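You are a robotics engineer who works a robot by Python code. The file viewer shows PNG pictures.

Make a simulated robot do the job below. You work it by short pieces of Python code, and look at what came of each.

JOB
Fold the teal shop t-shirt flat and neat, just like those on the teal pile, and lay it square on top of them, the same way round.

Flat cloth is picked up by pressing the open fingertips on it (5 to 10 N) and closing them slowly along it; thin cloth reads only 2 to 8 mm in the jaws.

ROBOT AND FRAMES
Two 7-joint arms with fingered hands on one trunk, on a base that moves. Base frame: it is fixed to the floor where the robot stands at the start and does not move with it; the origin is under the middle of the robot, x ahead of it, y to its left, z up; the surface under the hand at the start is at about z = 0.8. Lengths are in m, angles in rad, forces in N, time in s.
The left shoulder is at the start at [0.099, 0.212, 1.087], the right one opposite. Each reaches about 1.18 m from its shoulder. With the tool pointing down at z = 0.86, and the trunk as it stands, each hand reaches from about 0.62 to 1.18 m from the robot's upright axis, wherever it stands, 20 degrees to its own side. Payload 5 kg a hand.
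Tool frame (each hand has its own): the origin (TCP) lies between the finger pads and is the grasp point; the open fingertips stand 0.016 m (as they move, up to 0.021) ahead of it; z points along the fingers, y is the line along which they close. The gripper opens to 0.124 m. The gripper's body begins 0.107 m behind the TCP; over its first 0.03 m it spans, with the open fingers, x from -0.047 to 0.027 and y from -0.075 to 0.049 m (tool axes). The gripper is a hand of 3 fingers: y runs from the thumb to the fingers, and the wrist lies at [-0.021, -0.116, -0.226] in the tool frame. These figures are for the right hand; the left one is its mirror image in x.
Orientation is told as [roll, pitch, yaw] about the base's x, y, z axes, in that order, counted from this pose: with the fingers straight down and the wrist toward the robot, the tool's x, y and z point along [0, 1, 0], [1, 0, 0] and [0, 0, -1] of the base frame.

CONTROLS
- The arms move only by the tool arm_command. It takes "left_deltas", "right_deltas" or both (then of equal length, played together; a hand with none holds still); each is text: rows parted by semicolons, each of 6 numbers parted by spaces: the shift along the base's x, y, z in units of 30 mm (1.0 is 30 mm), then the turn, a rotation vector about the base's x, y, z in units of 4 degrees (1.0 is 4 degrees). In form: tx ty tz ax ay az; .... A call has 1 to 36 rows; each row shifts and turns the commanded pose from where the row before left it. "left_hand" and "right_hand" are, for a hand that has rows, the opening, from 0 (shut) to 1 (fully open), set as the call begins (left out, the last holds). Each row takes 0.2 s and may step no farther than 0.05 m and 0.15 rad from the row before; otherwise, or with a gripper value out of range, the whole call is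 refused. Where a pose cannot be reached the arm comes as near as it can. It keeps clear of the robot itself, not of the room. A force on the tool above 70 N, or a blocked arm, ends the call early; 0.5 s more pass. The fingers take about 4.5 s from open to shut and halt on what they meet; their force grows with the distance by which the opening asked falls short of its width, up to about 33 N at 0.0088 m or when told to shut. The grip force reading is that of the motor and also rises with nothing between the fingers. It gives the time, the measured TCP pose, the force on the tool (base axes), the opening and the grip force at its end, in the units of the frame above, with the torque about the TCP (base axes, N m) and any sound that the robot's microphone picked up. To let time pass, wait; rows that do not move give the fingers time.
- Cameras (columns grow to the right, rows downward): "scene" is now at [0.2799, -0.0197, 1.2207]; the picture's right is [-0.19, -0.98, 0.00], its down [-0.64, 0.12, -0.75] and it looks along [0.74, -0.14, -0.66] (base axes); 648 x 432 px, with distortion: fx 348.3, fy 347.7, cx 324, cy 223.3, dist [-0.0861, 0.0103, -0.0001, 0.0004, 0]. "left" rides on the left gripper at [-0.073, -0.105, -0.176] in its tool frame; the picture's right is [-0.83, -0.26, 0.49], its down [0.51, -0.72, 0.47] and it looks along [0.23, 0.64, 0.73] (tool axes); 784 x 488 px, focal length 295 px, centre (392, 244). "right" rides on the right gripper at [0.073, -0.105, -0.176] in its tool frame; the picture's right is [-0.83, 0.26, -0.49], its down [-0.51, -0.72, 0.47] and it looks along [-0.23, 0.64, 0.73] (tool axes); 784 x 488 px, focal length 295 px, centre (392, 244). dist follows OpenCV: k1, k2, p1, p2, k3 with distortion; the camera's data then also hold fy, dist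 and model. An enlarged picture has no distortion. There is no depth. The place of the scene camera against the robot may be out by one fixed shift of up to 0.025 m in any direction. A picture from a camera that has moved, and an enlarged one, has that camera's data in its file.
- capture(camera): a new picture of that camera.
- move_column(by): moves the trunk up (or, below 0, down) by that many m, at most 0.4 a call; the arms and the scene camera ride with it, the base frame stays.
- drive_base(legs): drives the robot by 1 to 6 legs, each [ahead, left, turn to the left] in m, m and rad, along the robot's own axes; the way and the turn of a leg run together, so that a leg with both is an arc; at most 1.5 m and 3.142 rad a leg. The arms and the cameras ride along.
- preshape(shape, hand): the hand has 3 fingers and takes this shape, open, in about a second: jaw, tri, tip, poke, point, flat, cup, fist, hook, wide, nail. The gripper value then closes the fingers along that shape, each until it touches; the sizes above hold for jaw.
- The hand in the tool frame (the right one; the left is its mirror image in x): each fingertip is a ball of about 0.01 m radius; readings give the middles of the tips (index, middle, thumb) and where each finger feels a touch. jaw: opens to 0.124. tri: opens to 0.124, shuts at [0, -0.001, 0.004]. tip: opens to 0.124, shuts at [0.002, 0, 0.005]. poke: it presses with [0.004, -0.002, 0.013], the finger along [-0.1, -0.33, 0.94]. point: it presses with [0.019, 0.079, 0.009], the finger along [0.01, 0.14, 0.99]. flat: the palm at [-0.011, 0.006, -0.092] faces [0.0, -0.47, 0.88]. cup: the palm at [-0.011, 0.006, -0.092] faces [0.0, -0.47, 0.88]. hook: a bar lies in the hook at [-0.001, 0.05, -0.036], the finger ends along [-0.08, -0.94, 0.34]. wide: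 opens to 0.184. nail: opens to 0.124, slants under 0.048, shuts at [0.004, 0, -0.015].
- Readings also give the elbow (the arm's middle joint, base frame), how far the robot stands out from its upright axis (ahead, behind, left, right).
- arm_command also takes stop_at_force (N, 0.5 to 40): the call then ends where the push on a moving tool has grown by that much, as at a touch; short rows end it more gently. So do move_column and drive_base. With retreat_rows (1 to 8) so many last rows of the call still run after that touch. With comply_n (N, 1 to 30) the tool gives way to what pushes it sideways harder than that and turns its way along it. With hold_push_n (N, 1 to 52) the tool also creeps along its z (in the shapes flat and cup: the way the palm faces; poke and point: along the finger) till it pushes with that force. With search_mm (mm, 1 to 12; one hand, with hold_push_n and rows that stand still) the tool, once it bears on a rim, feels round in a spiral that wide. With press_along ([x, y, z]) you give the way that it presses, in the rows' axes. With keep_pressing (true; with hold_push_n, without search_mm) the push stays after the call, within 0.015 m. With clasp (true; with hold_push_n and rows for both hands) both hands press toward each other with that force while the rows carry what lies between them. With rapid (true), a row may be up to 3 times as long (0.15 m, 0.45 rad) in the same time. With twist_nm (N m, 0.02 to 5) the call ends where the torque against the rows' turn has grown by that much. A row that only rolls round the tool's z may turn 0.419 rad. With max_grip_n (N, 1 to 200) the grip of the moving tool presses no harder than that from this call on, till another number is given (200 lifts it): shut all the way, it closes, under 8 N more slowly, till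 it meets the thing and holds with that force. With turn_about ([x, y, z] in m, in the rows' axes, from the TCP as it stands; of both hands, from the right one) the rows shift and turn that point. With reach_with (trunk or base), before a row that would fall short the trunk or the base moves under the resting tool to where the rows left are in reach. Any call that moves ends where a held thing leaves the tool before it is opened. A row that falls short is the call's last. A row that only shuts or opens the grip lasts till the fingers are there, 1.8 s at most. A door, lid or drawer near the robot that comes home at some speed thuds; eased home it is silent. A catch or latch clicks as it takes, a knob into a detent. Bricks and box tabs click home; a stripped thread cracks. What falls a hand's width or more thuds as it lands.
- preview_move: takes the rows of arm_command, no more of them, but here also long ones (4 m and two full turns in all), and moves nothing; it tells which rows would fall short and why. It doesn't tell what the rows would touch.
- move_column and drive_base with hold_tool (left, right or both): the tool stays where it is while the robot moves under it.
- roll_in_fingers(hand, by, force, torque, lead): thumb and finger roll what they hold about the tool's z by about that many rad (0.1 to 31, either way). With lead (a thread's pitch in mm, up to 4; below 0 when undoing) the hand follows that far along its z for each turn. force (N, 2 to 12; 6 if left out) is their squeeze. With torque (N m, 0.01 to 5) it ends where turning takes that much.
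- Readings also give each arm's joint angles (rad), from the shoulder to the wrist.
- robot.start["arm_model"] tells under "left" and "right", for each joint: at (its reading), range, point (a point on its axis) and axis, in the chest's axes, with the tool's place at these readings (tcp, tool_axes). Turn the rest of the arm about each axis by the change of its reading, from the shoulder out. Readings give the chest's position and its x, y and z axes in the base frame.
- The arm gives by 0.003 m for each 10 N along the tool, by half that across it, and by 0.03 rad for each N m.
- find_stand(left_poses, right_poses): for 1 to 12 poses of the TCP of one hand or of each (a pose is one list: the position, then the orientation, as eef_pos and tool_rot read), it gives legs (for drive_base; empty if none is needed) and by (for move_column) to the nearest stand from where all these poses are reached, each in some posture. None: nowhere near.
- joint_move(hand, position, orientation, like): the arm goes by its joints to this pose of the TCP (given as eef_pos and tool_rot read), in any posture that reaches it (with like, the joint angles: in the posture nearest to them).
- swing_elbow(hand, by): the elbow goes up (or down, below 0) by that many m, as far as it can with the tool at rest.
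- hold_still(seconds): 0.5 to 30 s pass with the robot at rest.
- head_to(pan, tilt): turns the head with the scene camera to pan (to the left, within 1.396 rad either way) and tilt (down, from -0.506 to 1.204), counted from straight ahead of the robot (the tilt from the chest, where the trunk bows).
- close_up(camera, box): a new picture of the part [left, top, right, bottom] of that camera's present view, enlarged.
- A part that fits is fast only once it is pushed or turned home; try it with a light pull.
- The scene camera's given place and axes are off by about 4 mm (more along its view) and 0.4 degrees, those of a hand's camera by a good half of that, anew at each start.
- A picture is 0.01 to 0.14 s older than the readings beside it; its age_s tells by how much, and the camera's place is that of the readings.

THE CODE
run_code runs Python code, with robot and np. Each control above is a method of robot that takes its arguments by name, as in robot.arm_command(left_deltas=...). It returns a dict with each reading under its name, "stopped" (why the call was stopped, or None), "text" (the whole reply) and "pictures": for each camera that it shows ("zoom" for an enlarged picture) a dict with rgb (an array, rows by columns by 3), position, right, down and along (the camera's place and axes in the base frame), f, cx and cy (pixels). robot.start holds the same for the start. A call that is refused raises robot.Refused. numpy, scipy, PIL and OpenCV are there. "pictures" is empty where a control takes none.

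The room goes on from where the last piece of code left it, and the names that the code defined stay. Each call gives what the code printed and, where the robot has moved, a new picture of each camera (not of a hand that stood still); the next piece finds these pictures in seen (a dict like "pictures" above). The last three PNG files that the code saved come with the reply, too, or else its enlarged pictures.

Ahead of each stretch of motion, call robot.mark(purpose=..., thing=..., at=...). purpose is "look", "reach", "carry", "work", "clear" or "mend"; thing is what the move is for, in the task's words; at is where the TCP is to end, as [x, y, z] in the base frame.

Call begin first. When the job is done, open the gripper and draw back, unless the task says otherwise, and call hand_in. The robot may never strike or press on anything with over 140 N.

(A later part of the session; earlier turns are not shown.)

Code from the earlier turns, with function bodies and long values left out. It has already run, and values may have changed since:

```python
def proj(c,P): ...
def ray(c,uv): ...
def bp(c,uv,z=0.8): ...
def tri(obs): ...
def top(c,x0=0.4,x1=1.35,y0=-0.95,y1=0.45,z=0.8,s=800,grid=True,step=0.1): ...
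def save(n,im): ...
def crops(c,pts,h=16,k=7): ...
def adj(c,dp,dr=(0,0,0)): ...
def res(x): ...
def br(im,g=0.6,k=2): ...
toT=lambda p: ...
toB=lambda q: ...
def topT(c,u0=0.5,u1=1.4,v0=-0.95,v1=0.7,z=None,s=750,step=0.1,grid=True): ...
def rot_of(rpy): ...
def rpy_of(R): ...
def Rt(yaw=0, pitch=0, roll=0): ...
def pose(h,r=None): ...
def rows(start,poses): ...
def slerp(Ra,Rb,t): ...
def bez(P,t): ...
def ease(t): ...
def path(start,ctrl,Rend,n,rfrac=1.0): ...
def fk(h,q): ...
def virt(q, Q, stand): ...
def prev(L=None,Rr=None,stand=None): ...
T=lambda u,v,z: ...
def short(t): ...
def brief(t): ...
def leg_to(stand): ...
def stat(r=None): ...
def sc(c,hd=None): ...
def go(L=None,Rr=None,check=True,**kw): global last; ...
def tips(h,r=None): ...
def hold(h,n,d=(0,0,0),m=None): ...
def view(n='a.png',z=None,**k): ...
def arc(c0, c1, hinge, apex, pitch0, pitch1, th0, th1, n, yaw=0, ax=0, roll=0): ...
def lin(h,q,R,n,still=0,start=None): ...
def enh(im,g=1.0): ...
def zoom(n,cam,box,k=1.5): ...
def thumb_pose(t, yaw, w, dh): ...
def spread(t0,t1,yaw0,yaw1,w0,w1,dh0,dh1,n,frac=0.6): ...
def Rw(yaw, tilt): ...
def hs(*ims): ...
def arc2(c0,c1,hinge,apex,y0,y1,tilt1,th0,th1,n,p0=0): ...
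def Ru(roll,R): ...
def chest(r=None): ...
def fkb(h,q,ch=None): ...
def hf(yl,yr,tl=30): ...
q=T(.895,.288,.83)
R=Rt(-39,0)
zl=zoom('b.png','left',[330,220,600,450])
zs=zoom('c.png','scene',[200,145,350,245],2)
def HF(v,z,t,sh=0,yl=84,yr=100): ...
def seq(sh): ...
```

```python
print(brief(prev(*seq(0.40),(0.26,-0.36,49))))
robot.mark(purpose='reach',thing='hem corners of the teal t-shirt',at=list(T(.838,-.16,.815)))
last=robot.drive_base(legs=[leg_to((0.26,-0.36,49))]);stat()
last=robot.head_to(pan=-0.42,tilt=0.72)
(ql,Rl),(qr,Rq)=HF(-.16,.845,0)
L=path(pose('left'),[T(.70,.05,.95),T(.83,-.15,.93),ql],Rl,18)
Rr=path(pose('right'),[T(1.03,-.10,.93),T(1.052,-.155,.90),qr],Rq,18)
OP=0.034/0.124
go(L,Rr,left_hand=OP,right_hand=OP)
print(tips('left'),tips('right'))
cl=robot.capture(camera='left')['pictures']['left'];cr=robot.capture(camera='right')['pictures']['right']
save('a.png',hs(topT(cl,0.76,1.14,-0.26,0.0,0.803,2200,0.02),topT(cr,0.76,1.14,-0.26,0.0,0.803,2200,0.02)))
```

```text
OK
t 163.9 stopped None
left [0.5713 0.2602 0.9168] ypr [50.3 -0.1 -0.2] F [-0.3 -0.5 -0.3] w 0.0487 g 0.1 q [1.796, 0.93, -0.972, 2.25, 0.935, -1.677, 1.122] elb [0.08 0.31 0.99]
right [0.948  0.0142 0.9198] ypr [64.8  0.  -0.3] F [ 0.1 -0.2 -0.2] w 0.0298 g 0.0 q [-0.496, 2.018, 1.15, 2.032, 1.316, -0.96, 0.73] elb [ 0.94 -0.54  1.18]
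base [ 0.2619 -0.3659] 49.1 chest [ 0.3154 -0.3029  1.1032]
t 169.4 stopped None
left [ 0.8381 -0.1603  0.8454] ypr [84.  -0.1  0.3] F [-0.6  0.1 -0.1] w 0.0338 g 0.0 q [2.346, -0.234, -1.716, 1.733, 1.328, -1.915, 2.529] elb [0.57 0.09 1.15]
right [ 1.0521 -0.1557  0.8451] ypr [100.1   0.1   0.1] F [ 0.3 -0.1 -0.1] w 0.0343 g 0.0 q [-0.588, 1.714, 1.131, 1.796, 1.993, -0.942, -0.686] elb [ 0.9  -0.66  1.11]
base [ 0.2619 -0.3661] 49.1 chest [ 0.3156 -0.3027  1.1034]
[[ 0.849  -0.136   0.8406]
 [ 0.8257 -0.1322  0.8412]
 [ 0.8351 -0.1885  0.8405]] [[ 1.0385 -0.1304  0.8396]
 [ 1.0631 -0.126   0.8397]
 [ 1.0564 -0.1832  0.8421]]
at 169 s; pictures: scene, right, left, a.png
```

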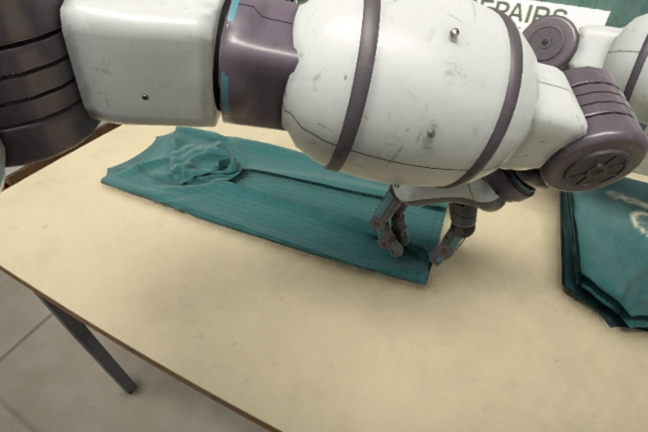

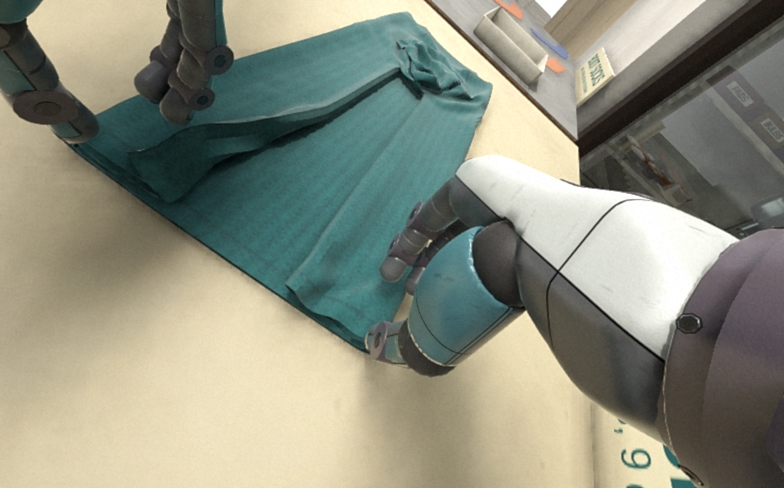

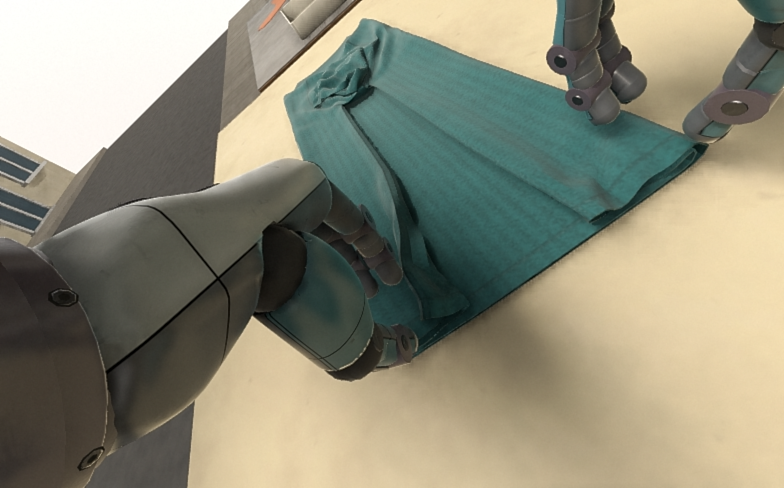

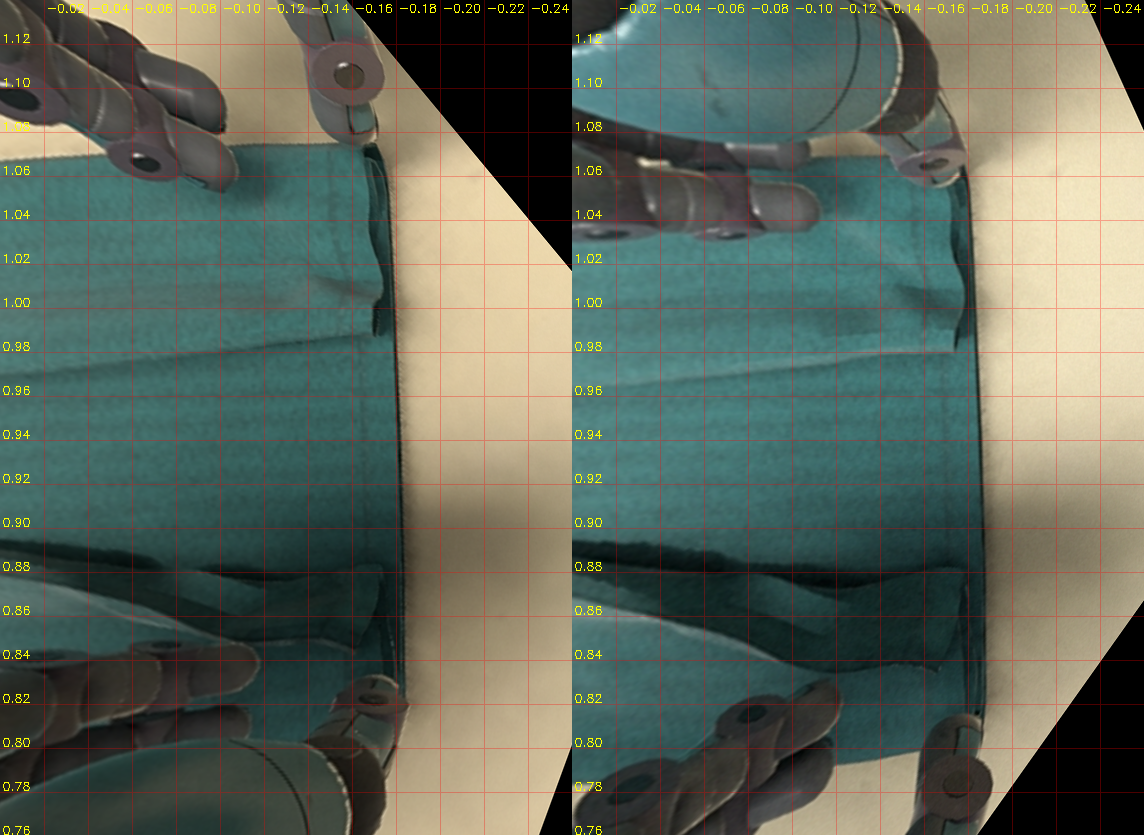

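```python
go(lin('left',T(.834,-.1575,.8205),Rt(84,-1.5),3,4),lin('right',T(1.047,-.1505,.8205),Rt(100,-2.5),3,4),hold_push_n=7)
print(tips('left'),tips('right'))
zoom('a.png','left',[330,240,540,400])
if min(last['left_wrist_force'][2],last['right_wrist_force'][2])>3.5:
    robot.mark(purpose='work',thing='pinch the hem of the teal t-shirt',at=list(T(.835,-.14,.816)))
    go(hold('left',10,(0.001,0.018,0),6),hold('right',10,(-0.001,0.018,0),6),hold_push_n=7,left_hand=0,right_hand=0,max_grip_n=200,check=False)
    print(tips('left'),tips('right'))
    zoom('b.png','left',[330,60,784,400]);zoom('c.png','right',[0,60,454,400])
```

```text
t 171.4 stopped None
left [ 0.8339 -0.1581  0.8172] ypr [83.9 -1.5 -0.5] F [1.3 0.2 7.9] w 0.0326 g 0.0 q [2.314, -0.237, -1.759, 1.747, 1.281, -1.904, 2.56] elb [0.58 0.09 1.14]
right [ 1.0468 -0.1501  0.8167] ypr [100.2  -2.4  -0.5] F [ 1.7 -1.6  7.9] w 0.0336 g 0.1 q [-0.623, 1.707, 1.098, 1.806, 2.018, -0.841, -0.737] elb [ 0.9  -0.67  1.11]
base [ 0.2619 -0.3661] 49.1 chest [ 0.3147 -0.3037  1.1035]
[[ 0.8452 -0.1325  0.8131]
 [ 0.8216 -0.1299  0.8135]
 [ 0.8318 -0.1852  0.8127]] [[ 1.0333 -0.1246  0.8123]
 [ 1.0579 -0.1202  0.8127]
 [ 1.0523 -0.1773  0.8122]]
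t 174.0 stopped None
left [ 0.8348 -0.1399  0.8183] ypr [83.9 -1.3 -0.5] F [ 1.2 -0.3  7. ] w 0.0 g 32.9 q [2.314, -0.204, -1.761, 1.754, 1.269, -1.894, 2.538] elb [0.57 0.11 1.14]
right [ 1.0457 -0.1324  0.8176] ypr [100.1  -2.6  -0.3] F [ 0.5 -1.7  7.3] w 0.0 g 33.3 q [-0.625, 1.744, 1.093, 1.794, 2.025, -0.822, -0.719] elb [ 0.91 -0.65  1.11]
base [ 0.262  -0.3662] 49.1 chest [ 0.3147 -0.3037  1.1035]
[[ 0.8441 -0.1369  0.8137]
 [ 0.8179 -0.1375  0.8157]
 [ 0.8333 -0.1548  0.8136]] [[ 1.036  -0.1285  0.8121]
 [ 1.0595 -0.1241  0.813 ]
 [ 1.0483 -0.1474  0.812 ]]
at 174 s; pictures: scene, right, left, a.png, b.png, c.png
```

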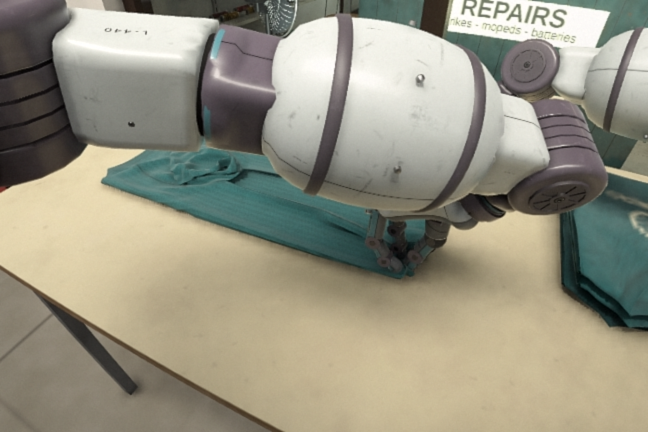

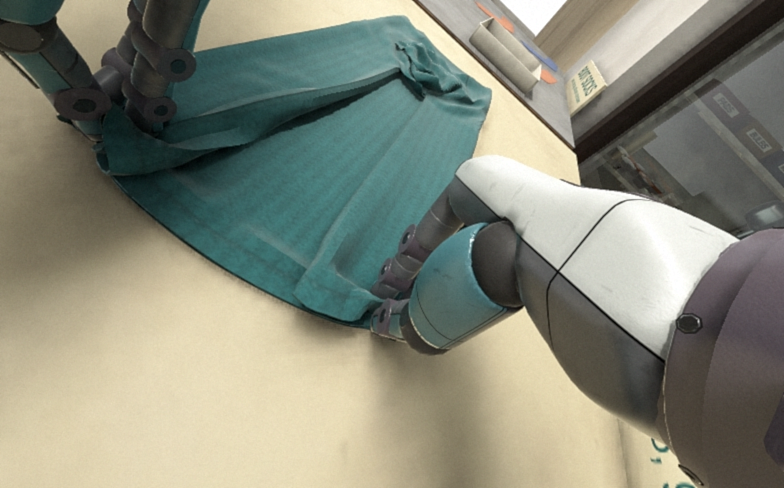

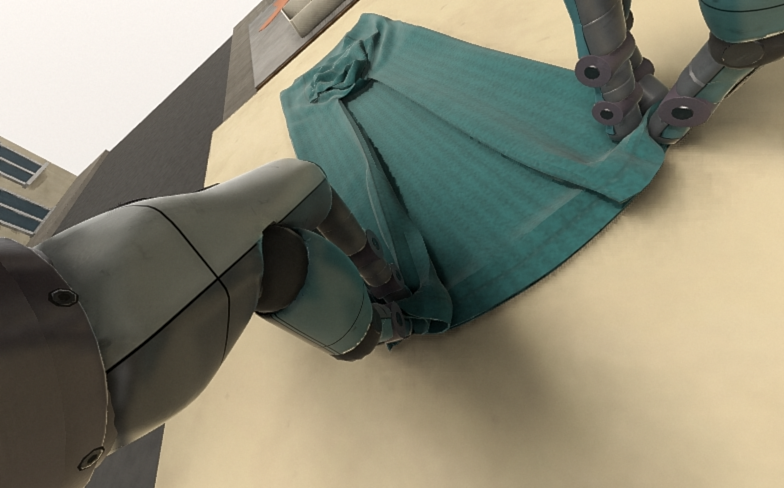

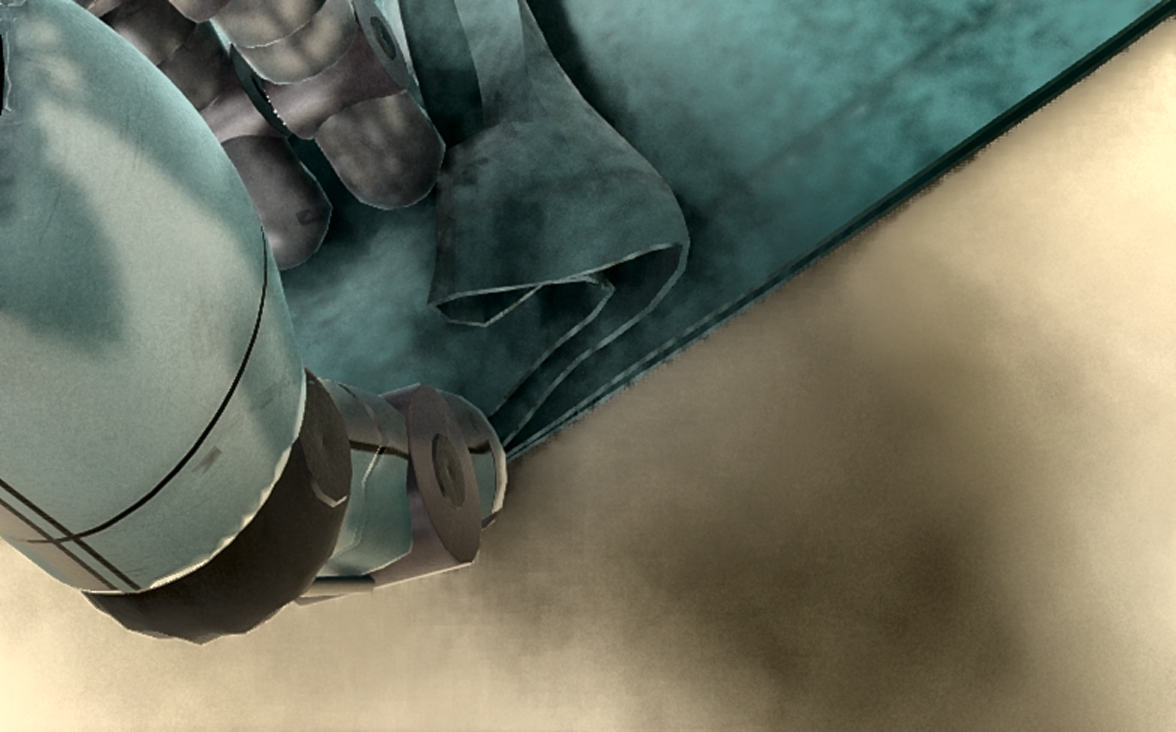

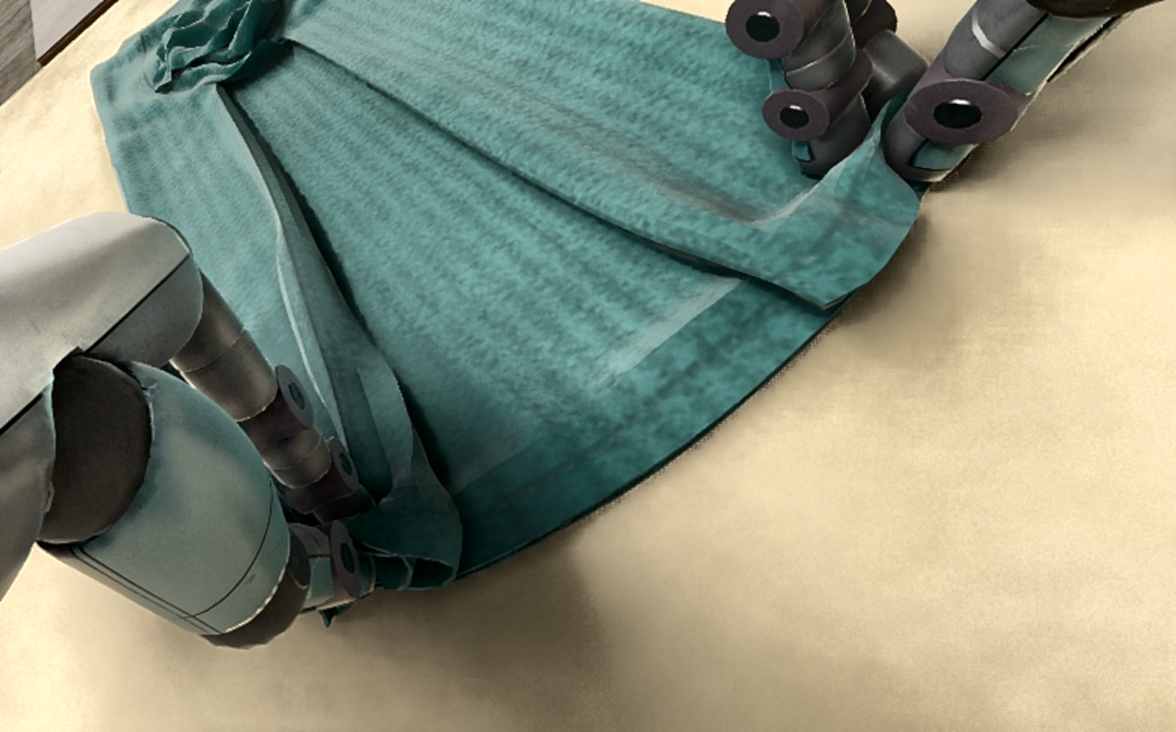

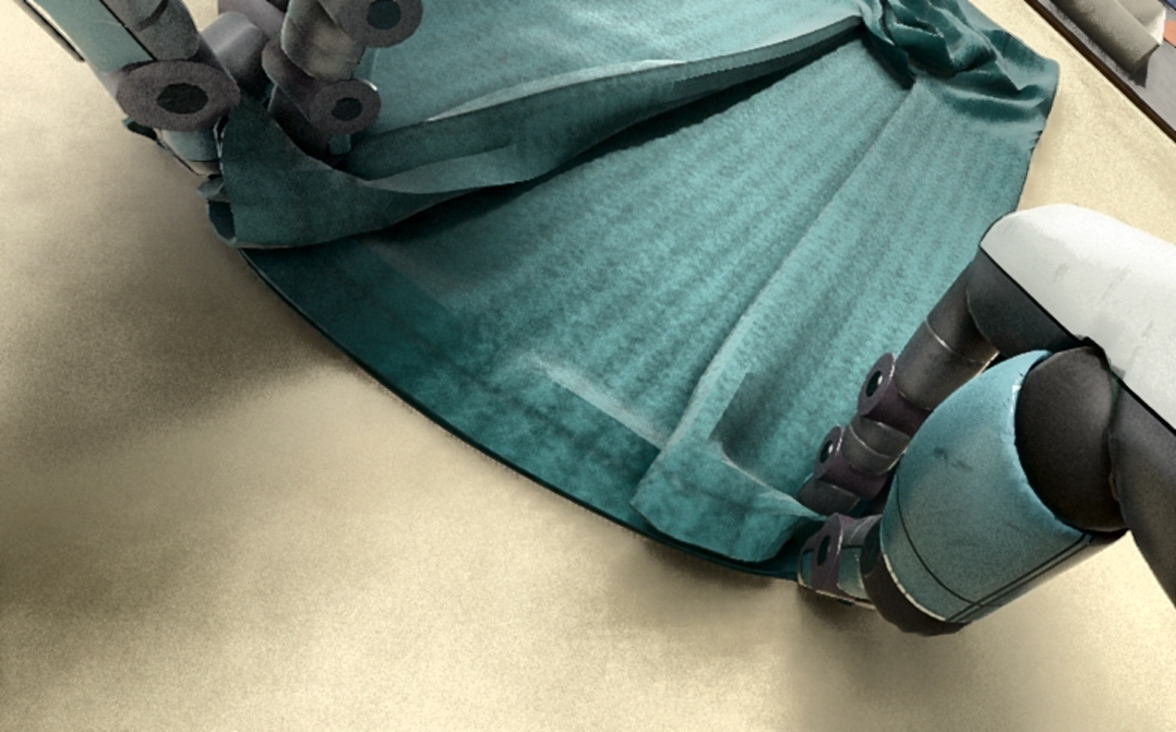

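```python
stat()
```

```text
t 174.0 stopped None
left [ 0.8348 -0.1399  0.8183] ypr [83.9 -1.3 -0.5] F [ 1.2 -0.3  7. ] w 0.0 g 32.9 q [2.314, -0.204, -1.761, 1.754, 1.269, -1.894, 2.538] elb [0.57 0.11 1.14]
right [ 1.0457 -0.1324  0.8176] ypr [100.1  -2.6  -0.3] F [ 0.5 -1.7  7.3] w 0.0 g 33.3 q [-0.625, 1.744, 1.093, 1.794, 2.025, -0.822, -0.719] elb [ 0.91 -0.65  1.11]
base [ 0.262  -0.3662] 49.1 chest [ 0.3147 -0.3037  1.1035]
at 174 s; pictures: none, as the robot has not moved
```

```python
from PIL import Image
ims=[robot.capture(camera=c)['pictures'][c]['rgb'] for c in('scene','left','right')]
for c,i in zip(('s','l','r'),ims): save(c+'.png',i)
```

```text
at 174 s; pictures: s.png, l.png, r.png
```

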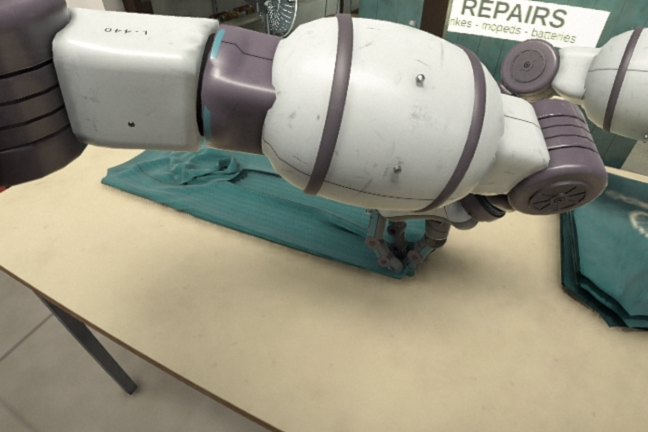

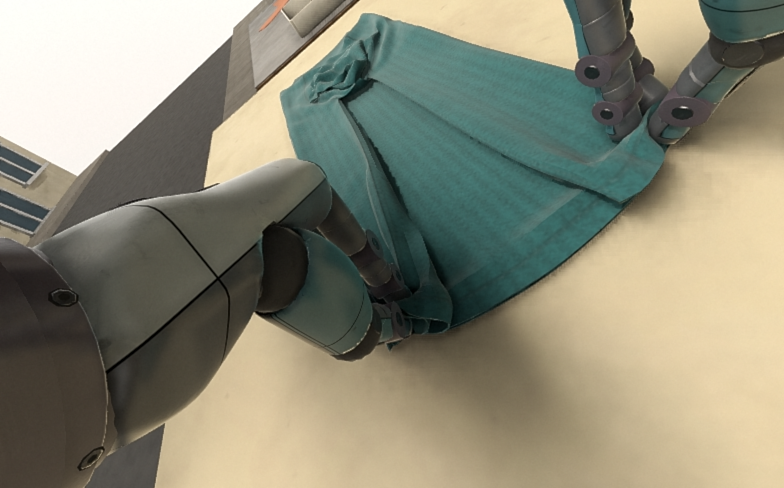

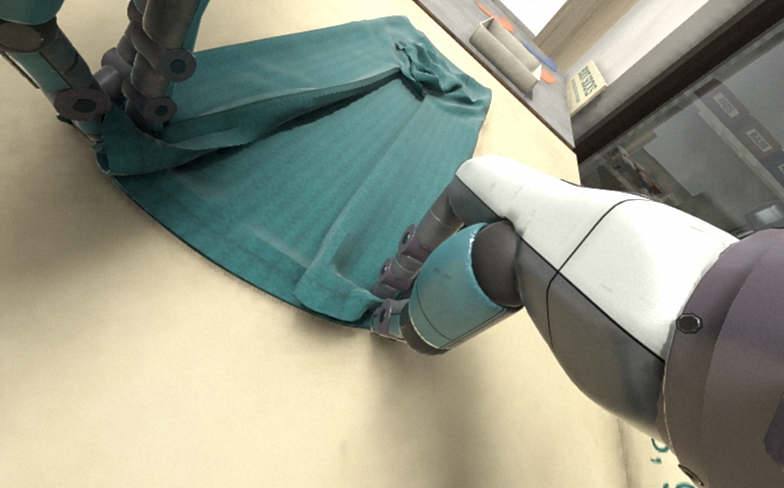

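```python
def HF2(v,z,t,sh=0,yl=84,yr=100):
    du=-0.042*(v+.14)
    return (T(.835+du,v-sh,z),Ru(-t,Rt(yl))),(T(1.047+du,v+.008-sh,z),Ru(-t,Rt(yr)))
def two(S): return [s[0] for s in S],[s[1] for s in S]
for tot in(0.30,0.34,0.37,0.40):
  for tl in(25,38):
    S=[HF2(-.12,.88,2),HF2(-.08,.96,6),HF2(-.03,1.03,12),HF2(.23,1.03,12,tot),HF2(.30,.97,20,tot),HF2(.37,.90,tl-5,tot),HF2(.432,.845,tl,tot),HF2(.46,.9,tl-8,tot)]
    print(tot,tl,brief(prev(*two(S))))
for v,z in((0,1.04),(0.03,1.05),(0.06,1.06),(0.1,1.08)):
    S=[HF2(-.12,.88,2),HF2(-.08,.96,6),HF2(-.03,1.03,12),HF2(v,z,14)]
    print(v,z,brief(prev(*two(S))))
```

```text
0.3 25 OK
0.3 38 r:row 7, 8 (row 7: joint 2 at its end (1 is at the shoulder); short by 0.035 m and 0.03
0.34 25 OK
0.34 38 OK
0.37 25 OK
0.37 38 OK
0.4 25 OK
0.4 38 OK
0 1.04 OK
0.03 1.05 OK
0.06 1.06 OK
0.1 1.08 OK
at 174 s; pictures: scene
```

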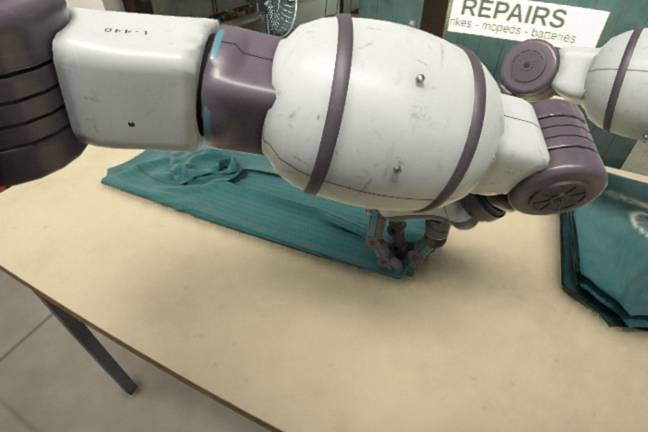

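```python
for tot,tl in((.31,30),(.31,33),(.32,35)):
    S=[HF2(-.12,.88,2),HF2(-.055,1.005,12),HF2(.37,.90,tl-5,tot),HF2(.432,.845,tl,tot),HF2(.47,.86,tl-4,tot),HF2(.47,.92,tl-14,tot)]
    print(tot,tl,brief(prev(*two(S))))
e=HF2(-.058,1.003,12);c=HF2(-.125,.915,4)
L=path(pose('left'),[c[0][0],e[0][0]],e[0][1],11);Rr=path(pose('right'),[c[1][0],e[1][0]],e[1][1],11)
robot.mark(purpose='work',thing='fold the teal t-shirt in half, hem to shoulders',at=[float(x) for x in HF2(.432,.845,30)[0][0]])
go(L,Rr)
```

```text
0.31 30 r:row 5 (row 5: joint 2 at its end (1 is at the shoulder); short by 0.021 m and 0.035 r
0.31 33 r:row 4, 5, 6 (row 4: joint 2 at its end (1 is at the shoulder); short by 0.004 m and 0
0.32 35 r:row 5, 6 (row 5: joint 2 at its end (1 is at the shoulder); short by 0.041 m and 0.07
t 176.9 stopped None
left [ 0.8321 -0.0574  0.9999] ypr [83.8 11.7 -1.2] F [ 0.2 -0.2 -0.3] w 0.0 g 33.6 q [2.539, 0.045, -1.578, 1.733, 1.56, -1.801, 2.265] elb [0.48 0.18 1.25]
right [ 1.0442 -0.0505  0.9981] ypr [100.1  12.2   2.2] F [-0.1 -0.3 -0.1] w 0.0 g 32.8 q [-0.417, 2.059, 1.162, 1.588, 2.026, -1.253, -0.442] elb [ 0.94 -0.53  1.21]
base [ 0.2619 -0.3661] 49.1 chest [ 0.3156 -0.3031  1.1032]
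at 177 s; pictures: scene, right, left
```

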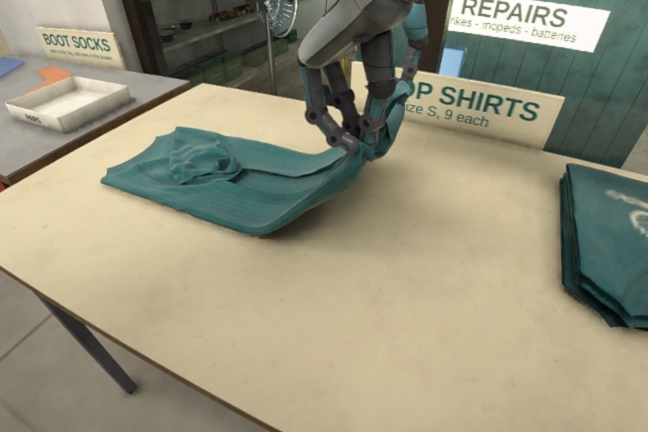

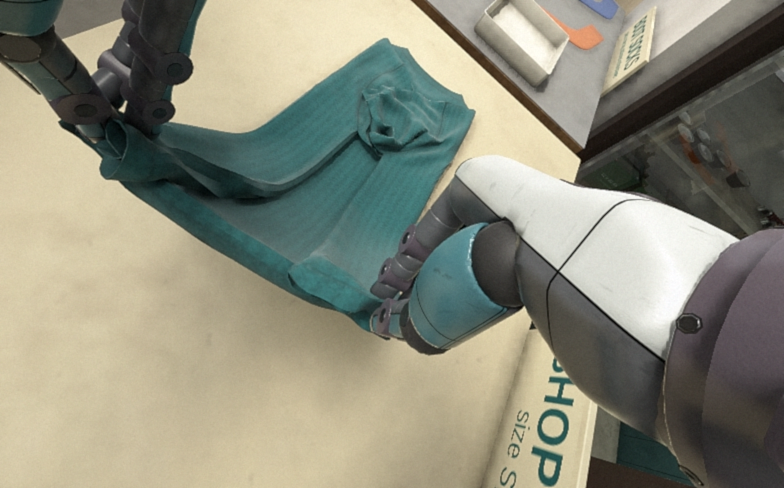

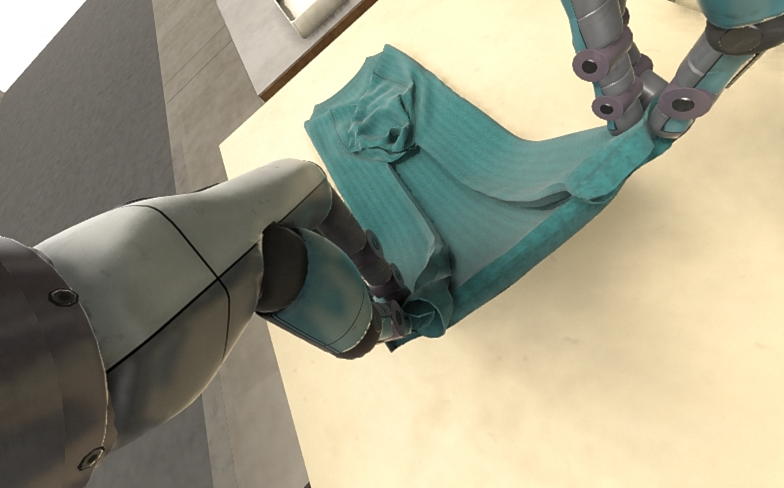

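```python
for tot,tl in((.335,28),(.335,32),(.345,32)):
    S=[HF2(.37,.90,tl-5,tot),HF2(.432,.845,tl,tot),HF2(.46,.86,tl-4,tot),HF2(.46,.92,tl-14,tot)]
    print(tot,tl,brief(prev(*two(S))))
view('a0.png',u0=0.7,u1=1.2,v0=-0.05,v1=0.65,s=1300)
last=robot.drive_base(legs=[leg_to((0.262-0.042*0.335,-0.366+0.335,49.1))]);stat()
view('a.png',u0=0.7,u1=1.2,v0=-0.05,v1=0.65,s=1300)
```

```text
0.335 28 OK
0.335 32 OK
0.345 32 OK
t 180.3 stopped None
left [0.8188 0.2777 1.0001] ypr [83.7 12.  -1. ] F [ 0.2 -0.9 -0.1] w 0.0 g 33.1 q [2.536, 0.047, -1.576, 1.731, 1.566, -1.801, 2.262] elb [0.46 0.52 1.25]
right [1.0312 0.2844 0.9982] ypr [99.9 11.9  2.2] F [-0.  -0.8 -0.1] w 0.0 g 32.9 q [-0.417, 2.058, 1.162, 1.592, 2.026, -1.25, -0.442] elb [ 0.93 -0.19  1.21]
base [ 0.2501 -0.0267] 48.8 chest [0.302  0.0339 1.1033]
at 181 s; pictures: scene, right, left, a0.png, a.png
```

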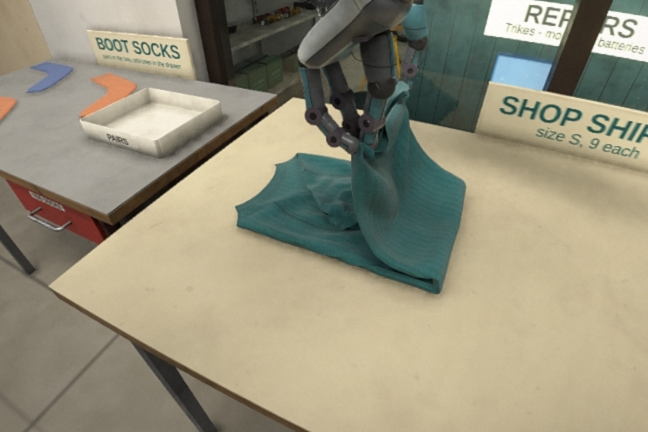

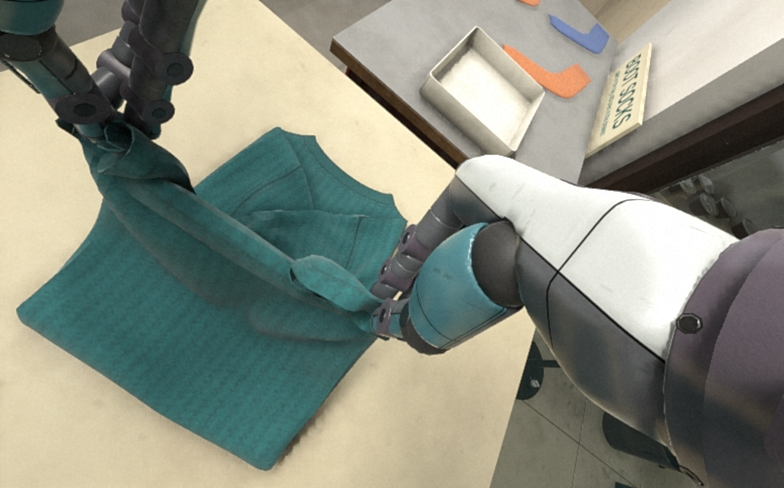

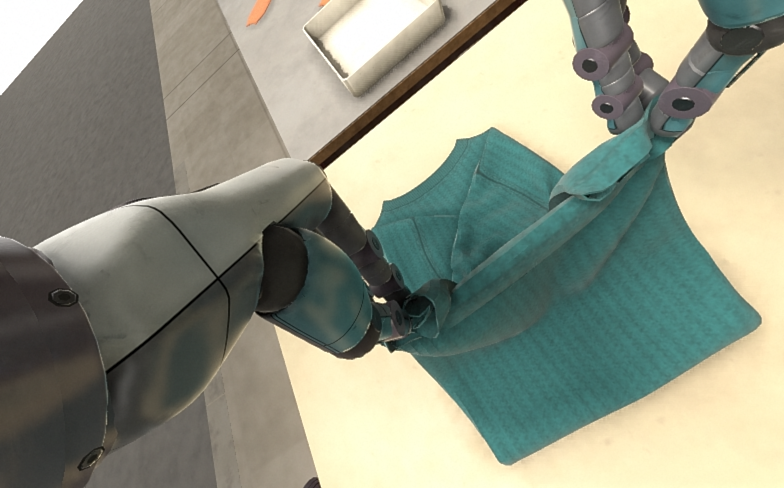

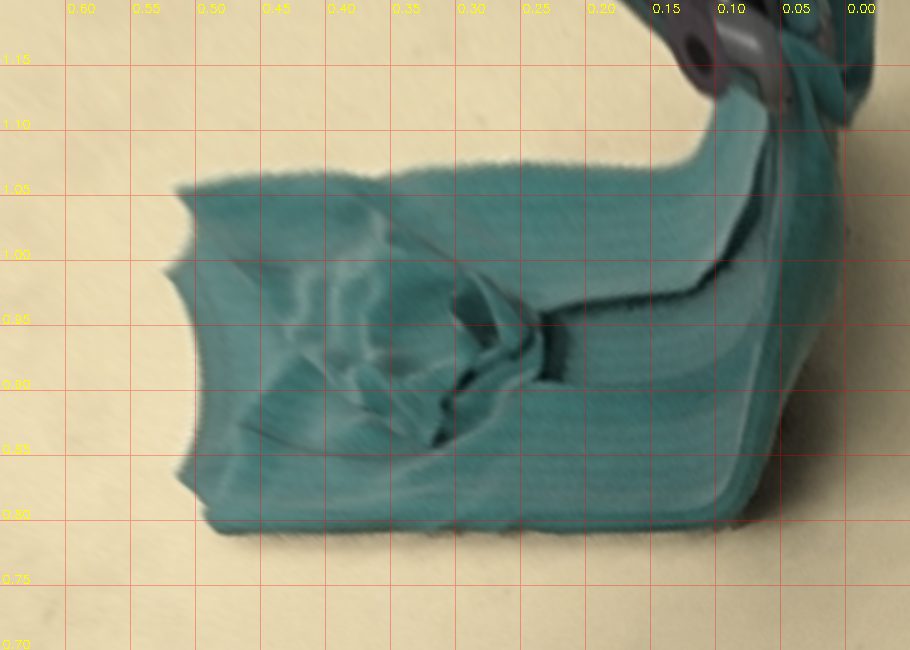

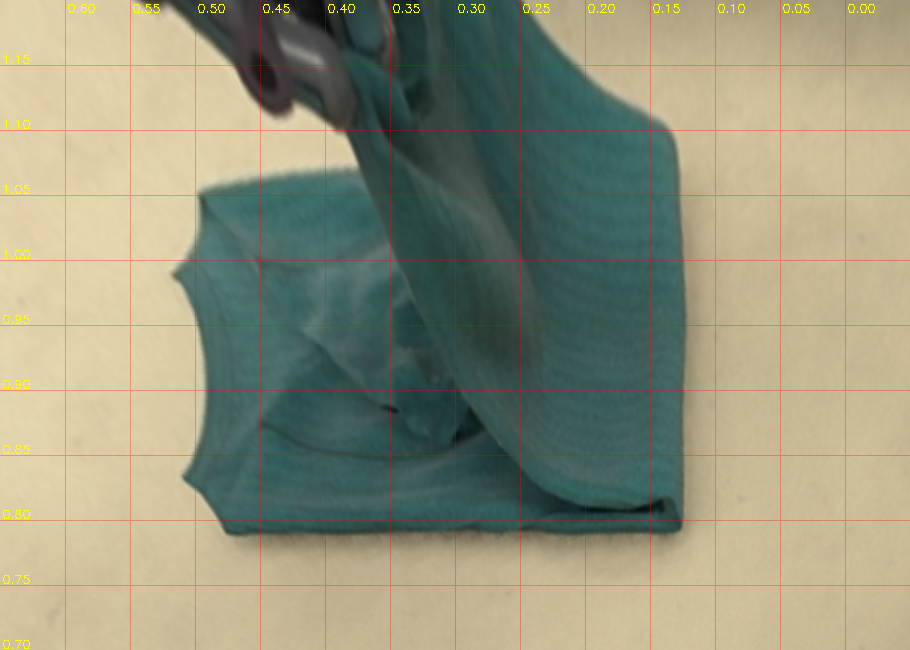

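```python
e=HF2(.432,.845,32);c=HF2(.375,.92,22)
L=path(pose('left'),[c[0][0],e[0][0]],e[0][1],12);Rr=path(pose('right'),[c[1][0],e[1][0]],e[1][1],12)
go(L,Rr)
view('a.png',z=0.81,u0=0.7,u1=1.2,v0=0.0,v1=0.65,s=1400)
```

```text
t 188.5 stopped None
left [0.8116 0.4325 0.8451] ypr [83.3 31.8 -3.7] F [-0.1 -1.3  0.1] w 0.0 g 32.8 q [2.238, 0.337, -1.616, 1.639, 1.504, -1.517, 1.944] elb [0.37 0.62 1.11]
right [1.0226 0.4414 0.8454] ypr [101.5  31.4   6. ] F [ 0.1 -0.8  0.3] w 0.0 g 33.2 q [-0.686, 2.559, 1.063, 1.136, 2.053, -1.293, -0.436] elb [0.92 0.06 1.18]
base [ 0.2501 -0.0262] 48.8 chest [0.3016 0.0351 1.1046]
at 189 s; pictures: scene, right, left, a.png
```

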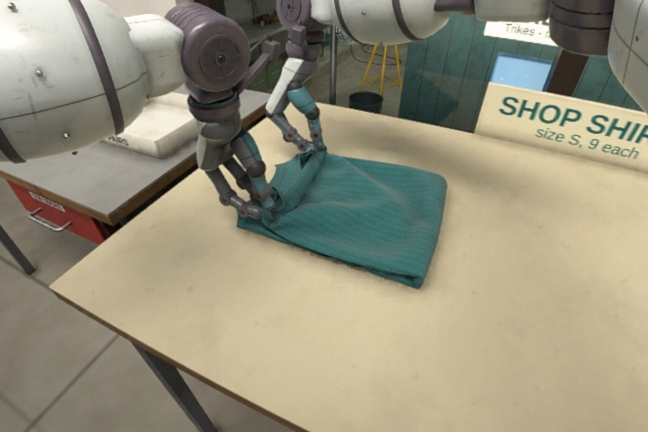

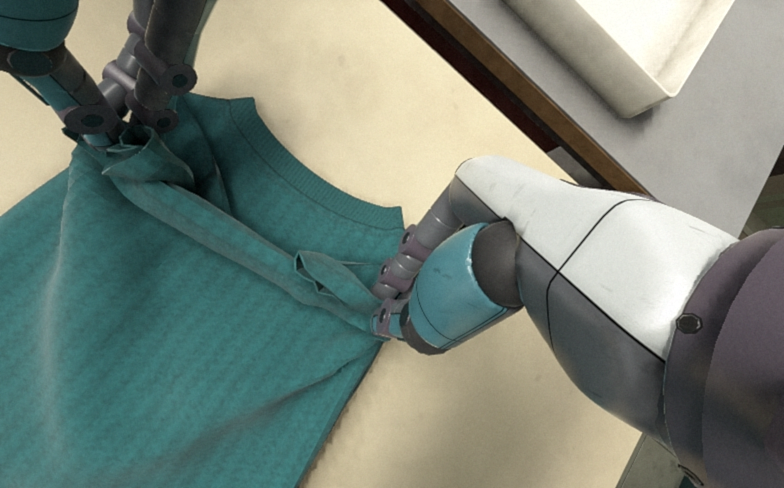

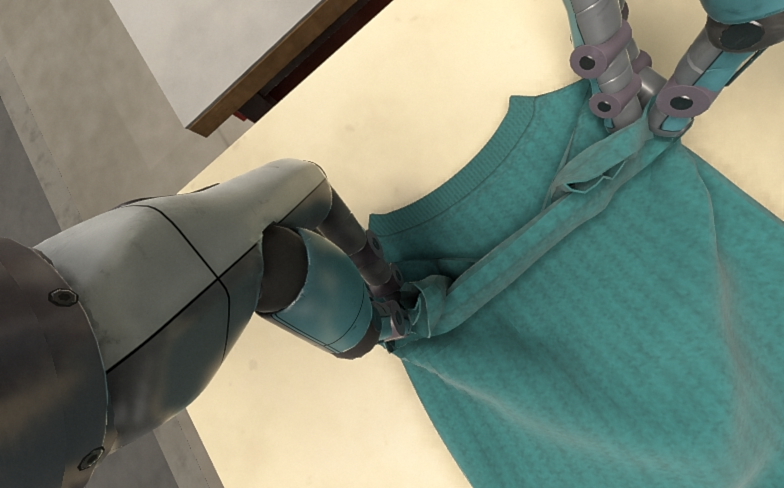

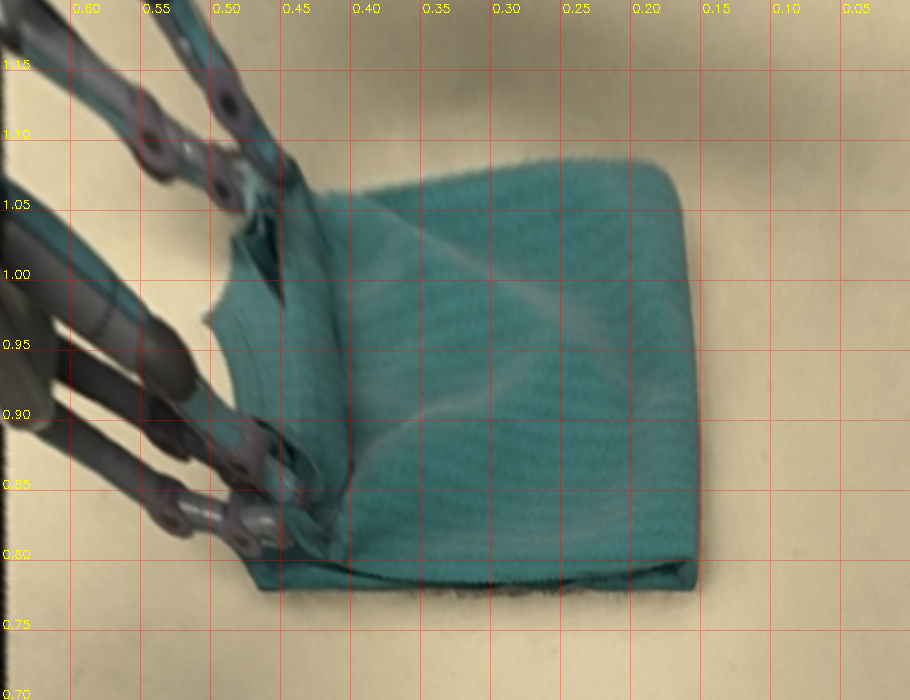

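```python
zl=zoom('zl.png','left',[350,60,740,380],1.4)
zr=zoom('zr.png','right',[40,60,430,380],1.4)
zs=zoom('zs.png','scene',[200,120,470,300],1.8)
print(tips('left'),tips('right'))
```

```text
[[0.8209 0.4325 0.8395]
 [0.7956 0.4327 0.8427]
 [0.811  0.4187 0.8489]] [[1.0129 0.4416 0.8386]
 [1.0352 0.4461 0.8369]
 [1.0251 0.4259 0.8493]]
at 189 s; pictures: zl.png, zr.png, zs.png
```

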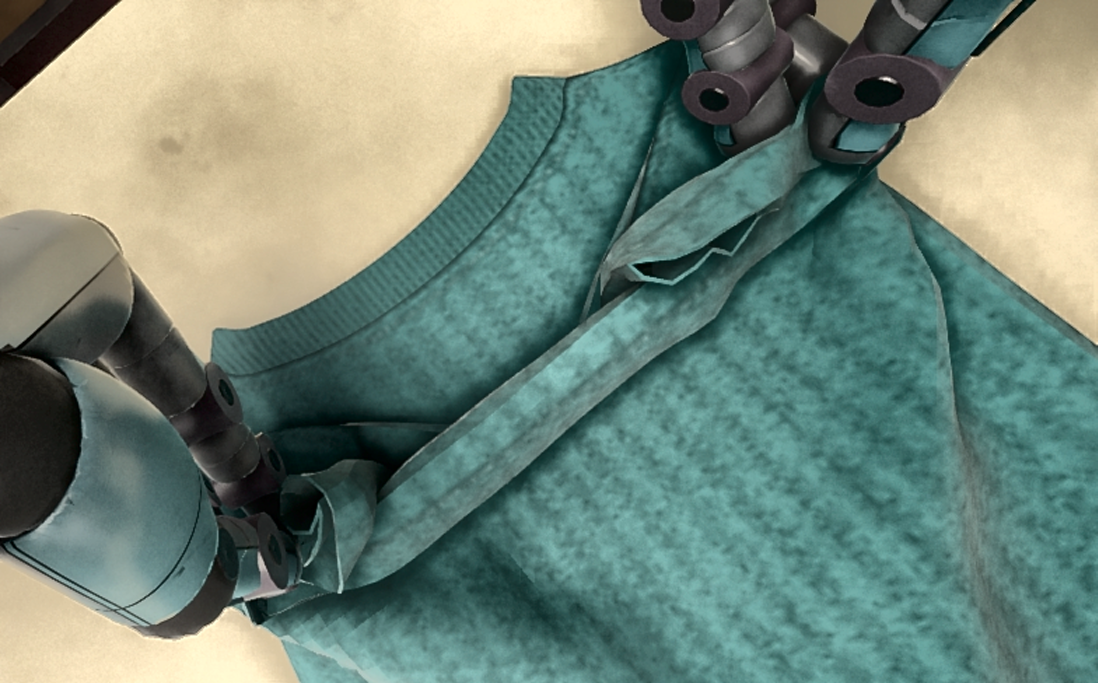

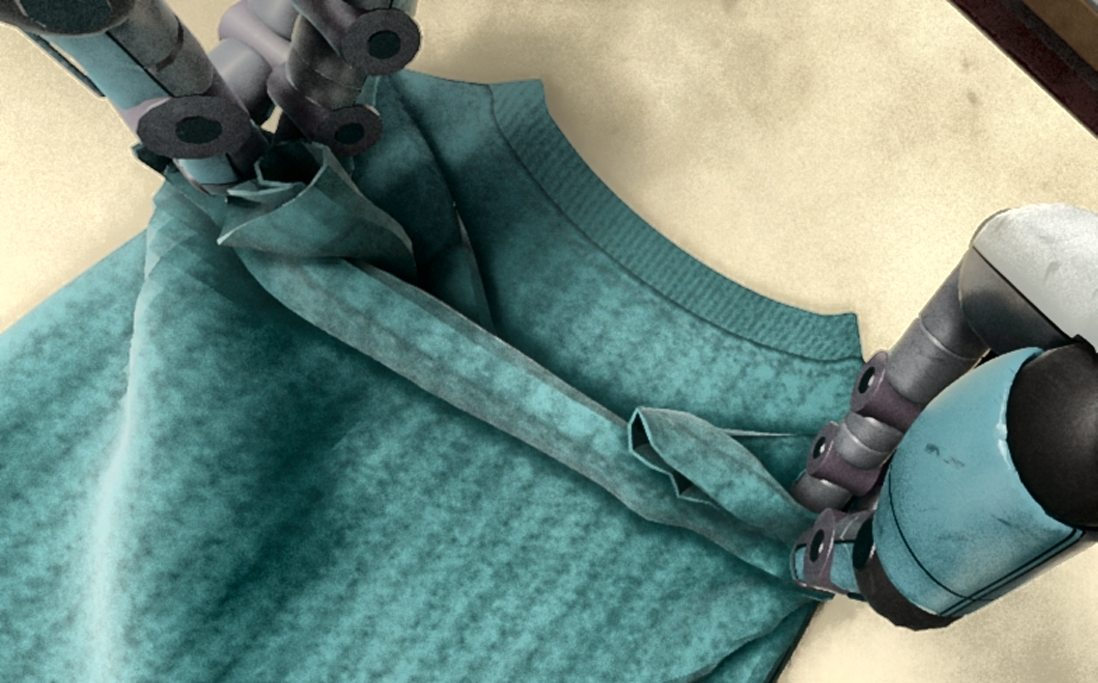

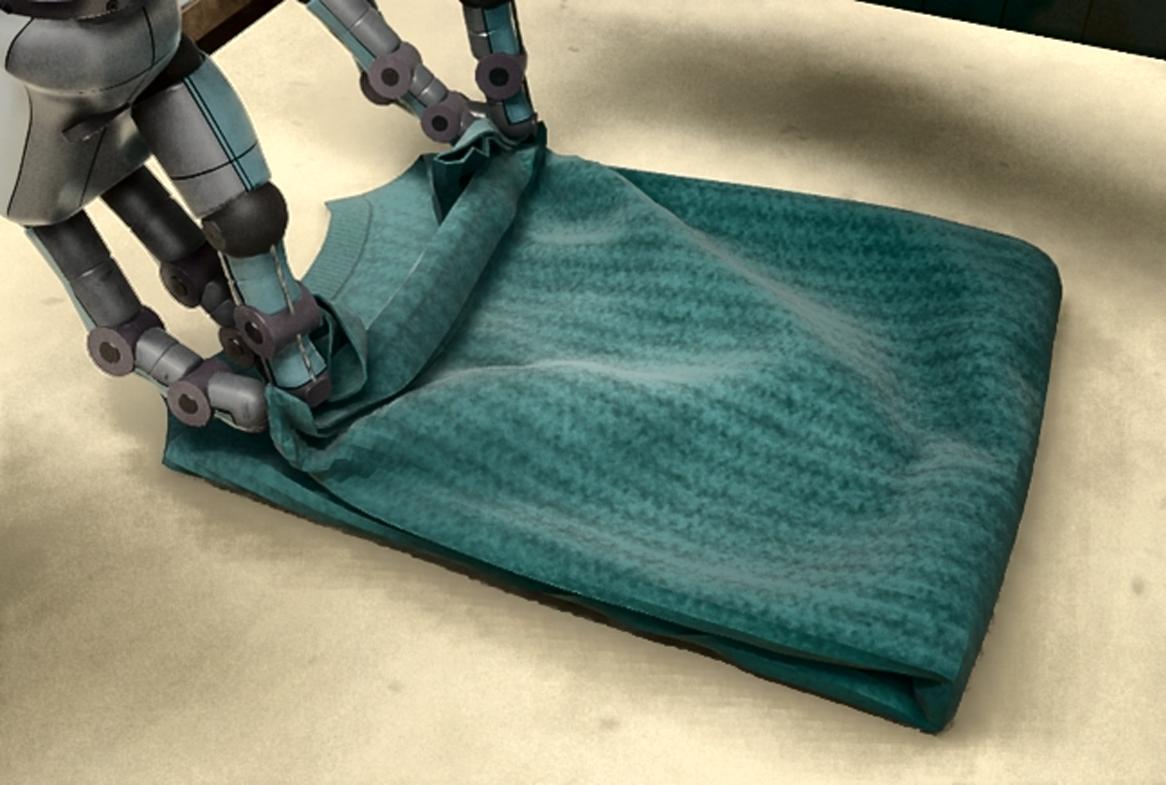

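```python
def P(c,uv,k,z): return toT(bp(c,np.array(uv)/k,z))
print('near fold bottom',P(zs,(938,732),1.8,.799),'near sh',P(zs,(163,463),1.8,.801),'far neck',P(zs,(330,203),1.8,.801))
print('neck far',toT(tri([(zl,np.array((513,77))/1.4),(zr,np.array((855,313))/1.4),(zs,np.array((330,203))/1.8)])[0]))
print('neck near',toT(tri([(zl,np.array((213,329))/1.4),(zr,np.array((539,79))/1.4)])[0]))
for z in(.81,.82,.83):print(z,'fold edge',P(zs,(1062,290),1.8,z),P(zs,(1025,500),1.8,z),P(zs,(968,675),1.8,z))
```

```text
near fold bottom [0.7876 0.1543 0.799 ] near sh [0.7861 0.4712 0.801 ] far neck [0.9828 0.5106 0.801 ]
neck far [0.9848 0.5163 0.7981]
neck near [0.8285 0.51   0.7953]
0.81 fold edge [1.0503 0.1623 0.81  ] [0.9028 0.1501 0.81  ] [0.8067 0.1506 0.81  ]
0.82 fold edge [1.035  0.1619 0.82  ] [0.8912 0.15   0.82  ] [0.7976 0.1505 0.82  ]
0.83 fold edge [1.0198 0.1616 0.83  ] [0.8797 0.15   0.83  ] [0.7885 0.1505 0.83  ]
at 189 s; pictures: none, as the robot has not moved
```

```python
def rel(h,e):
    a=hold(h,6,d=(0,0.002,0.008))
    p=a[-1][0]
    return a+path(a[-1],[p+toB((0,0.02,0.045)),e[0]],e[1],8)
e=HF2(.44,.935,14)
L=rel('left',e[0]);Rr=rel('right',e[1])
robot.mark(purpose='clear',thing='hem of the teal t-shirt',at=[float(x) for x in e[0][0]])
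go(L,Rr,left_hand=0.32,right_hand=0.32)
view('a.png',z=0.81,u0=0.7,u1=1.2,v0=0.0,v1=0.65,s=1400)
zs=zoom('zs.png','scene',[200,120,470,300],1.8)
```

```text
t 191.9 stopped None
left [0.8094 0.4403 0.9346] ypr [83.5 14.  -1.6] F [-0.2  0.   0. ] w 0.0413 g 0.0 q [2.423, 0.274, -1.655, 1.709, 1.412, -1.676, 2.028] elb [0.38 0.59 1.2 ]
right [1.0227 0.448  0.9347] ypr [100.3  14.1   2.6] F [ 0.1 -0.2 -0.1] w 0.0422 g 0.0 q [-0.597, 2.389, 1.171, 1.311, 2.063, -1.14, -0.44] elb [ 0.93 -0.03  1.21]
base [ 0.2501 -0.0262] 48.8 chest [0.3015 0.0355 1.1045]
at 192 s; pictures: scene, right, left, a.png, zs.png
```

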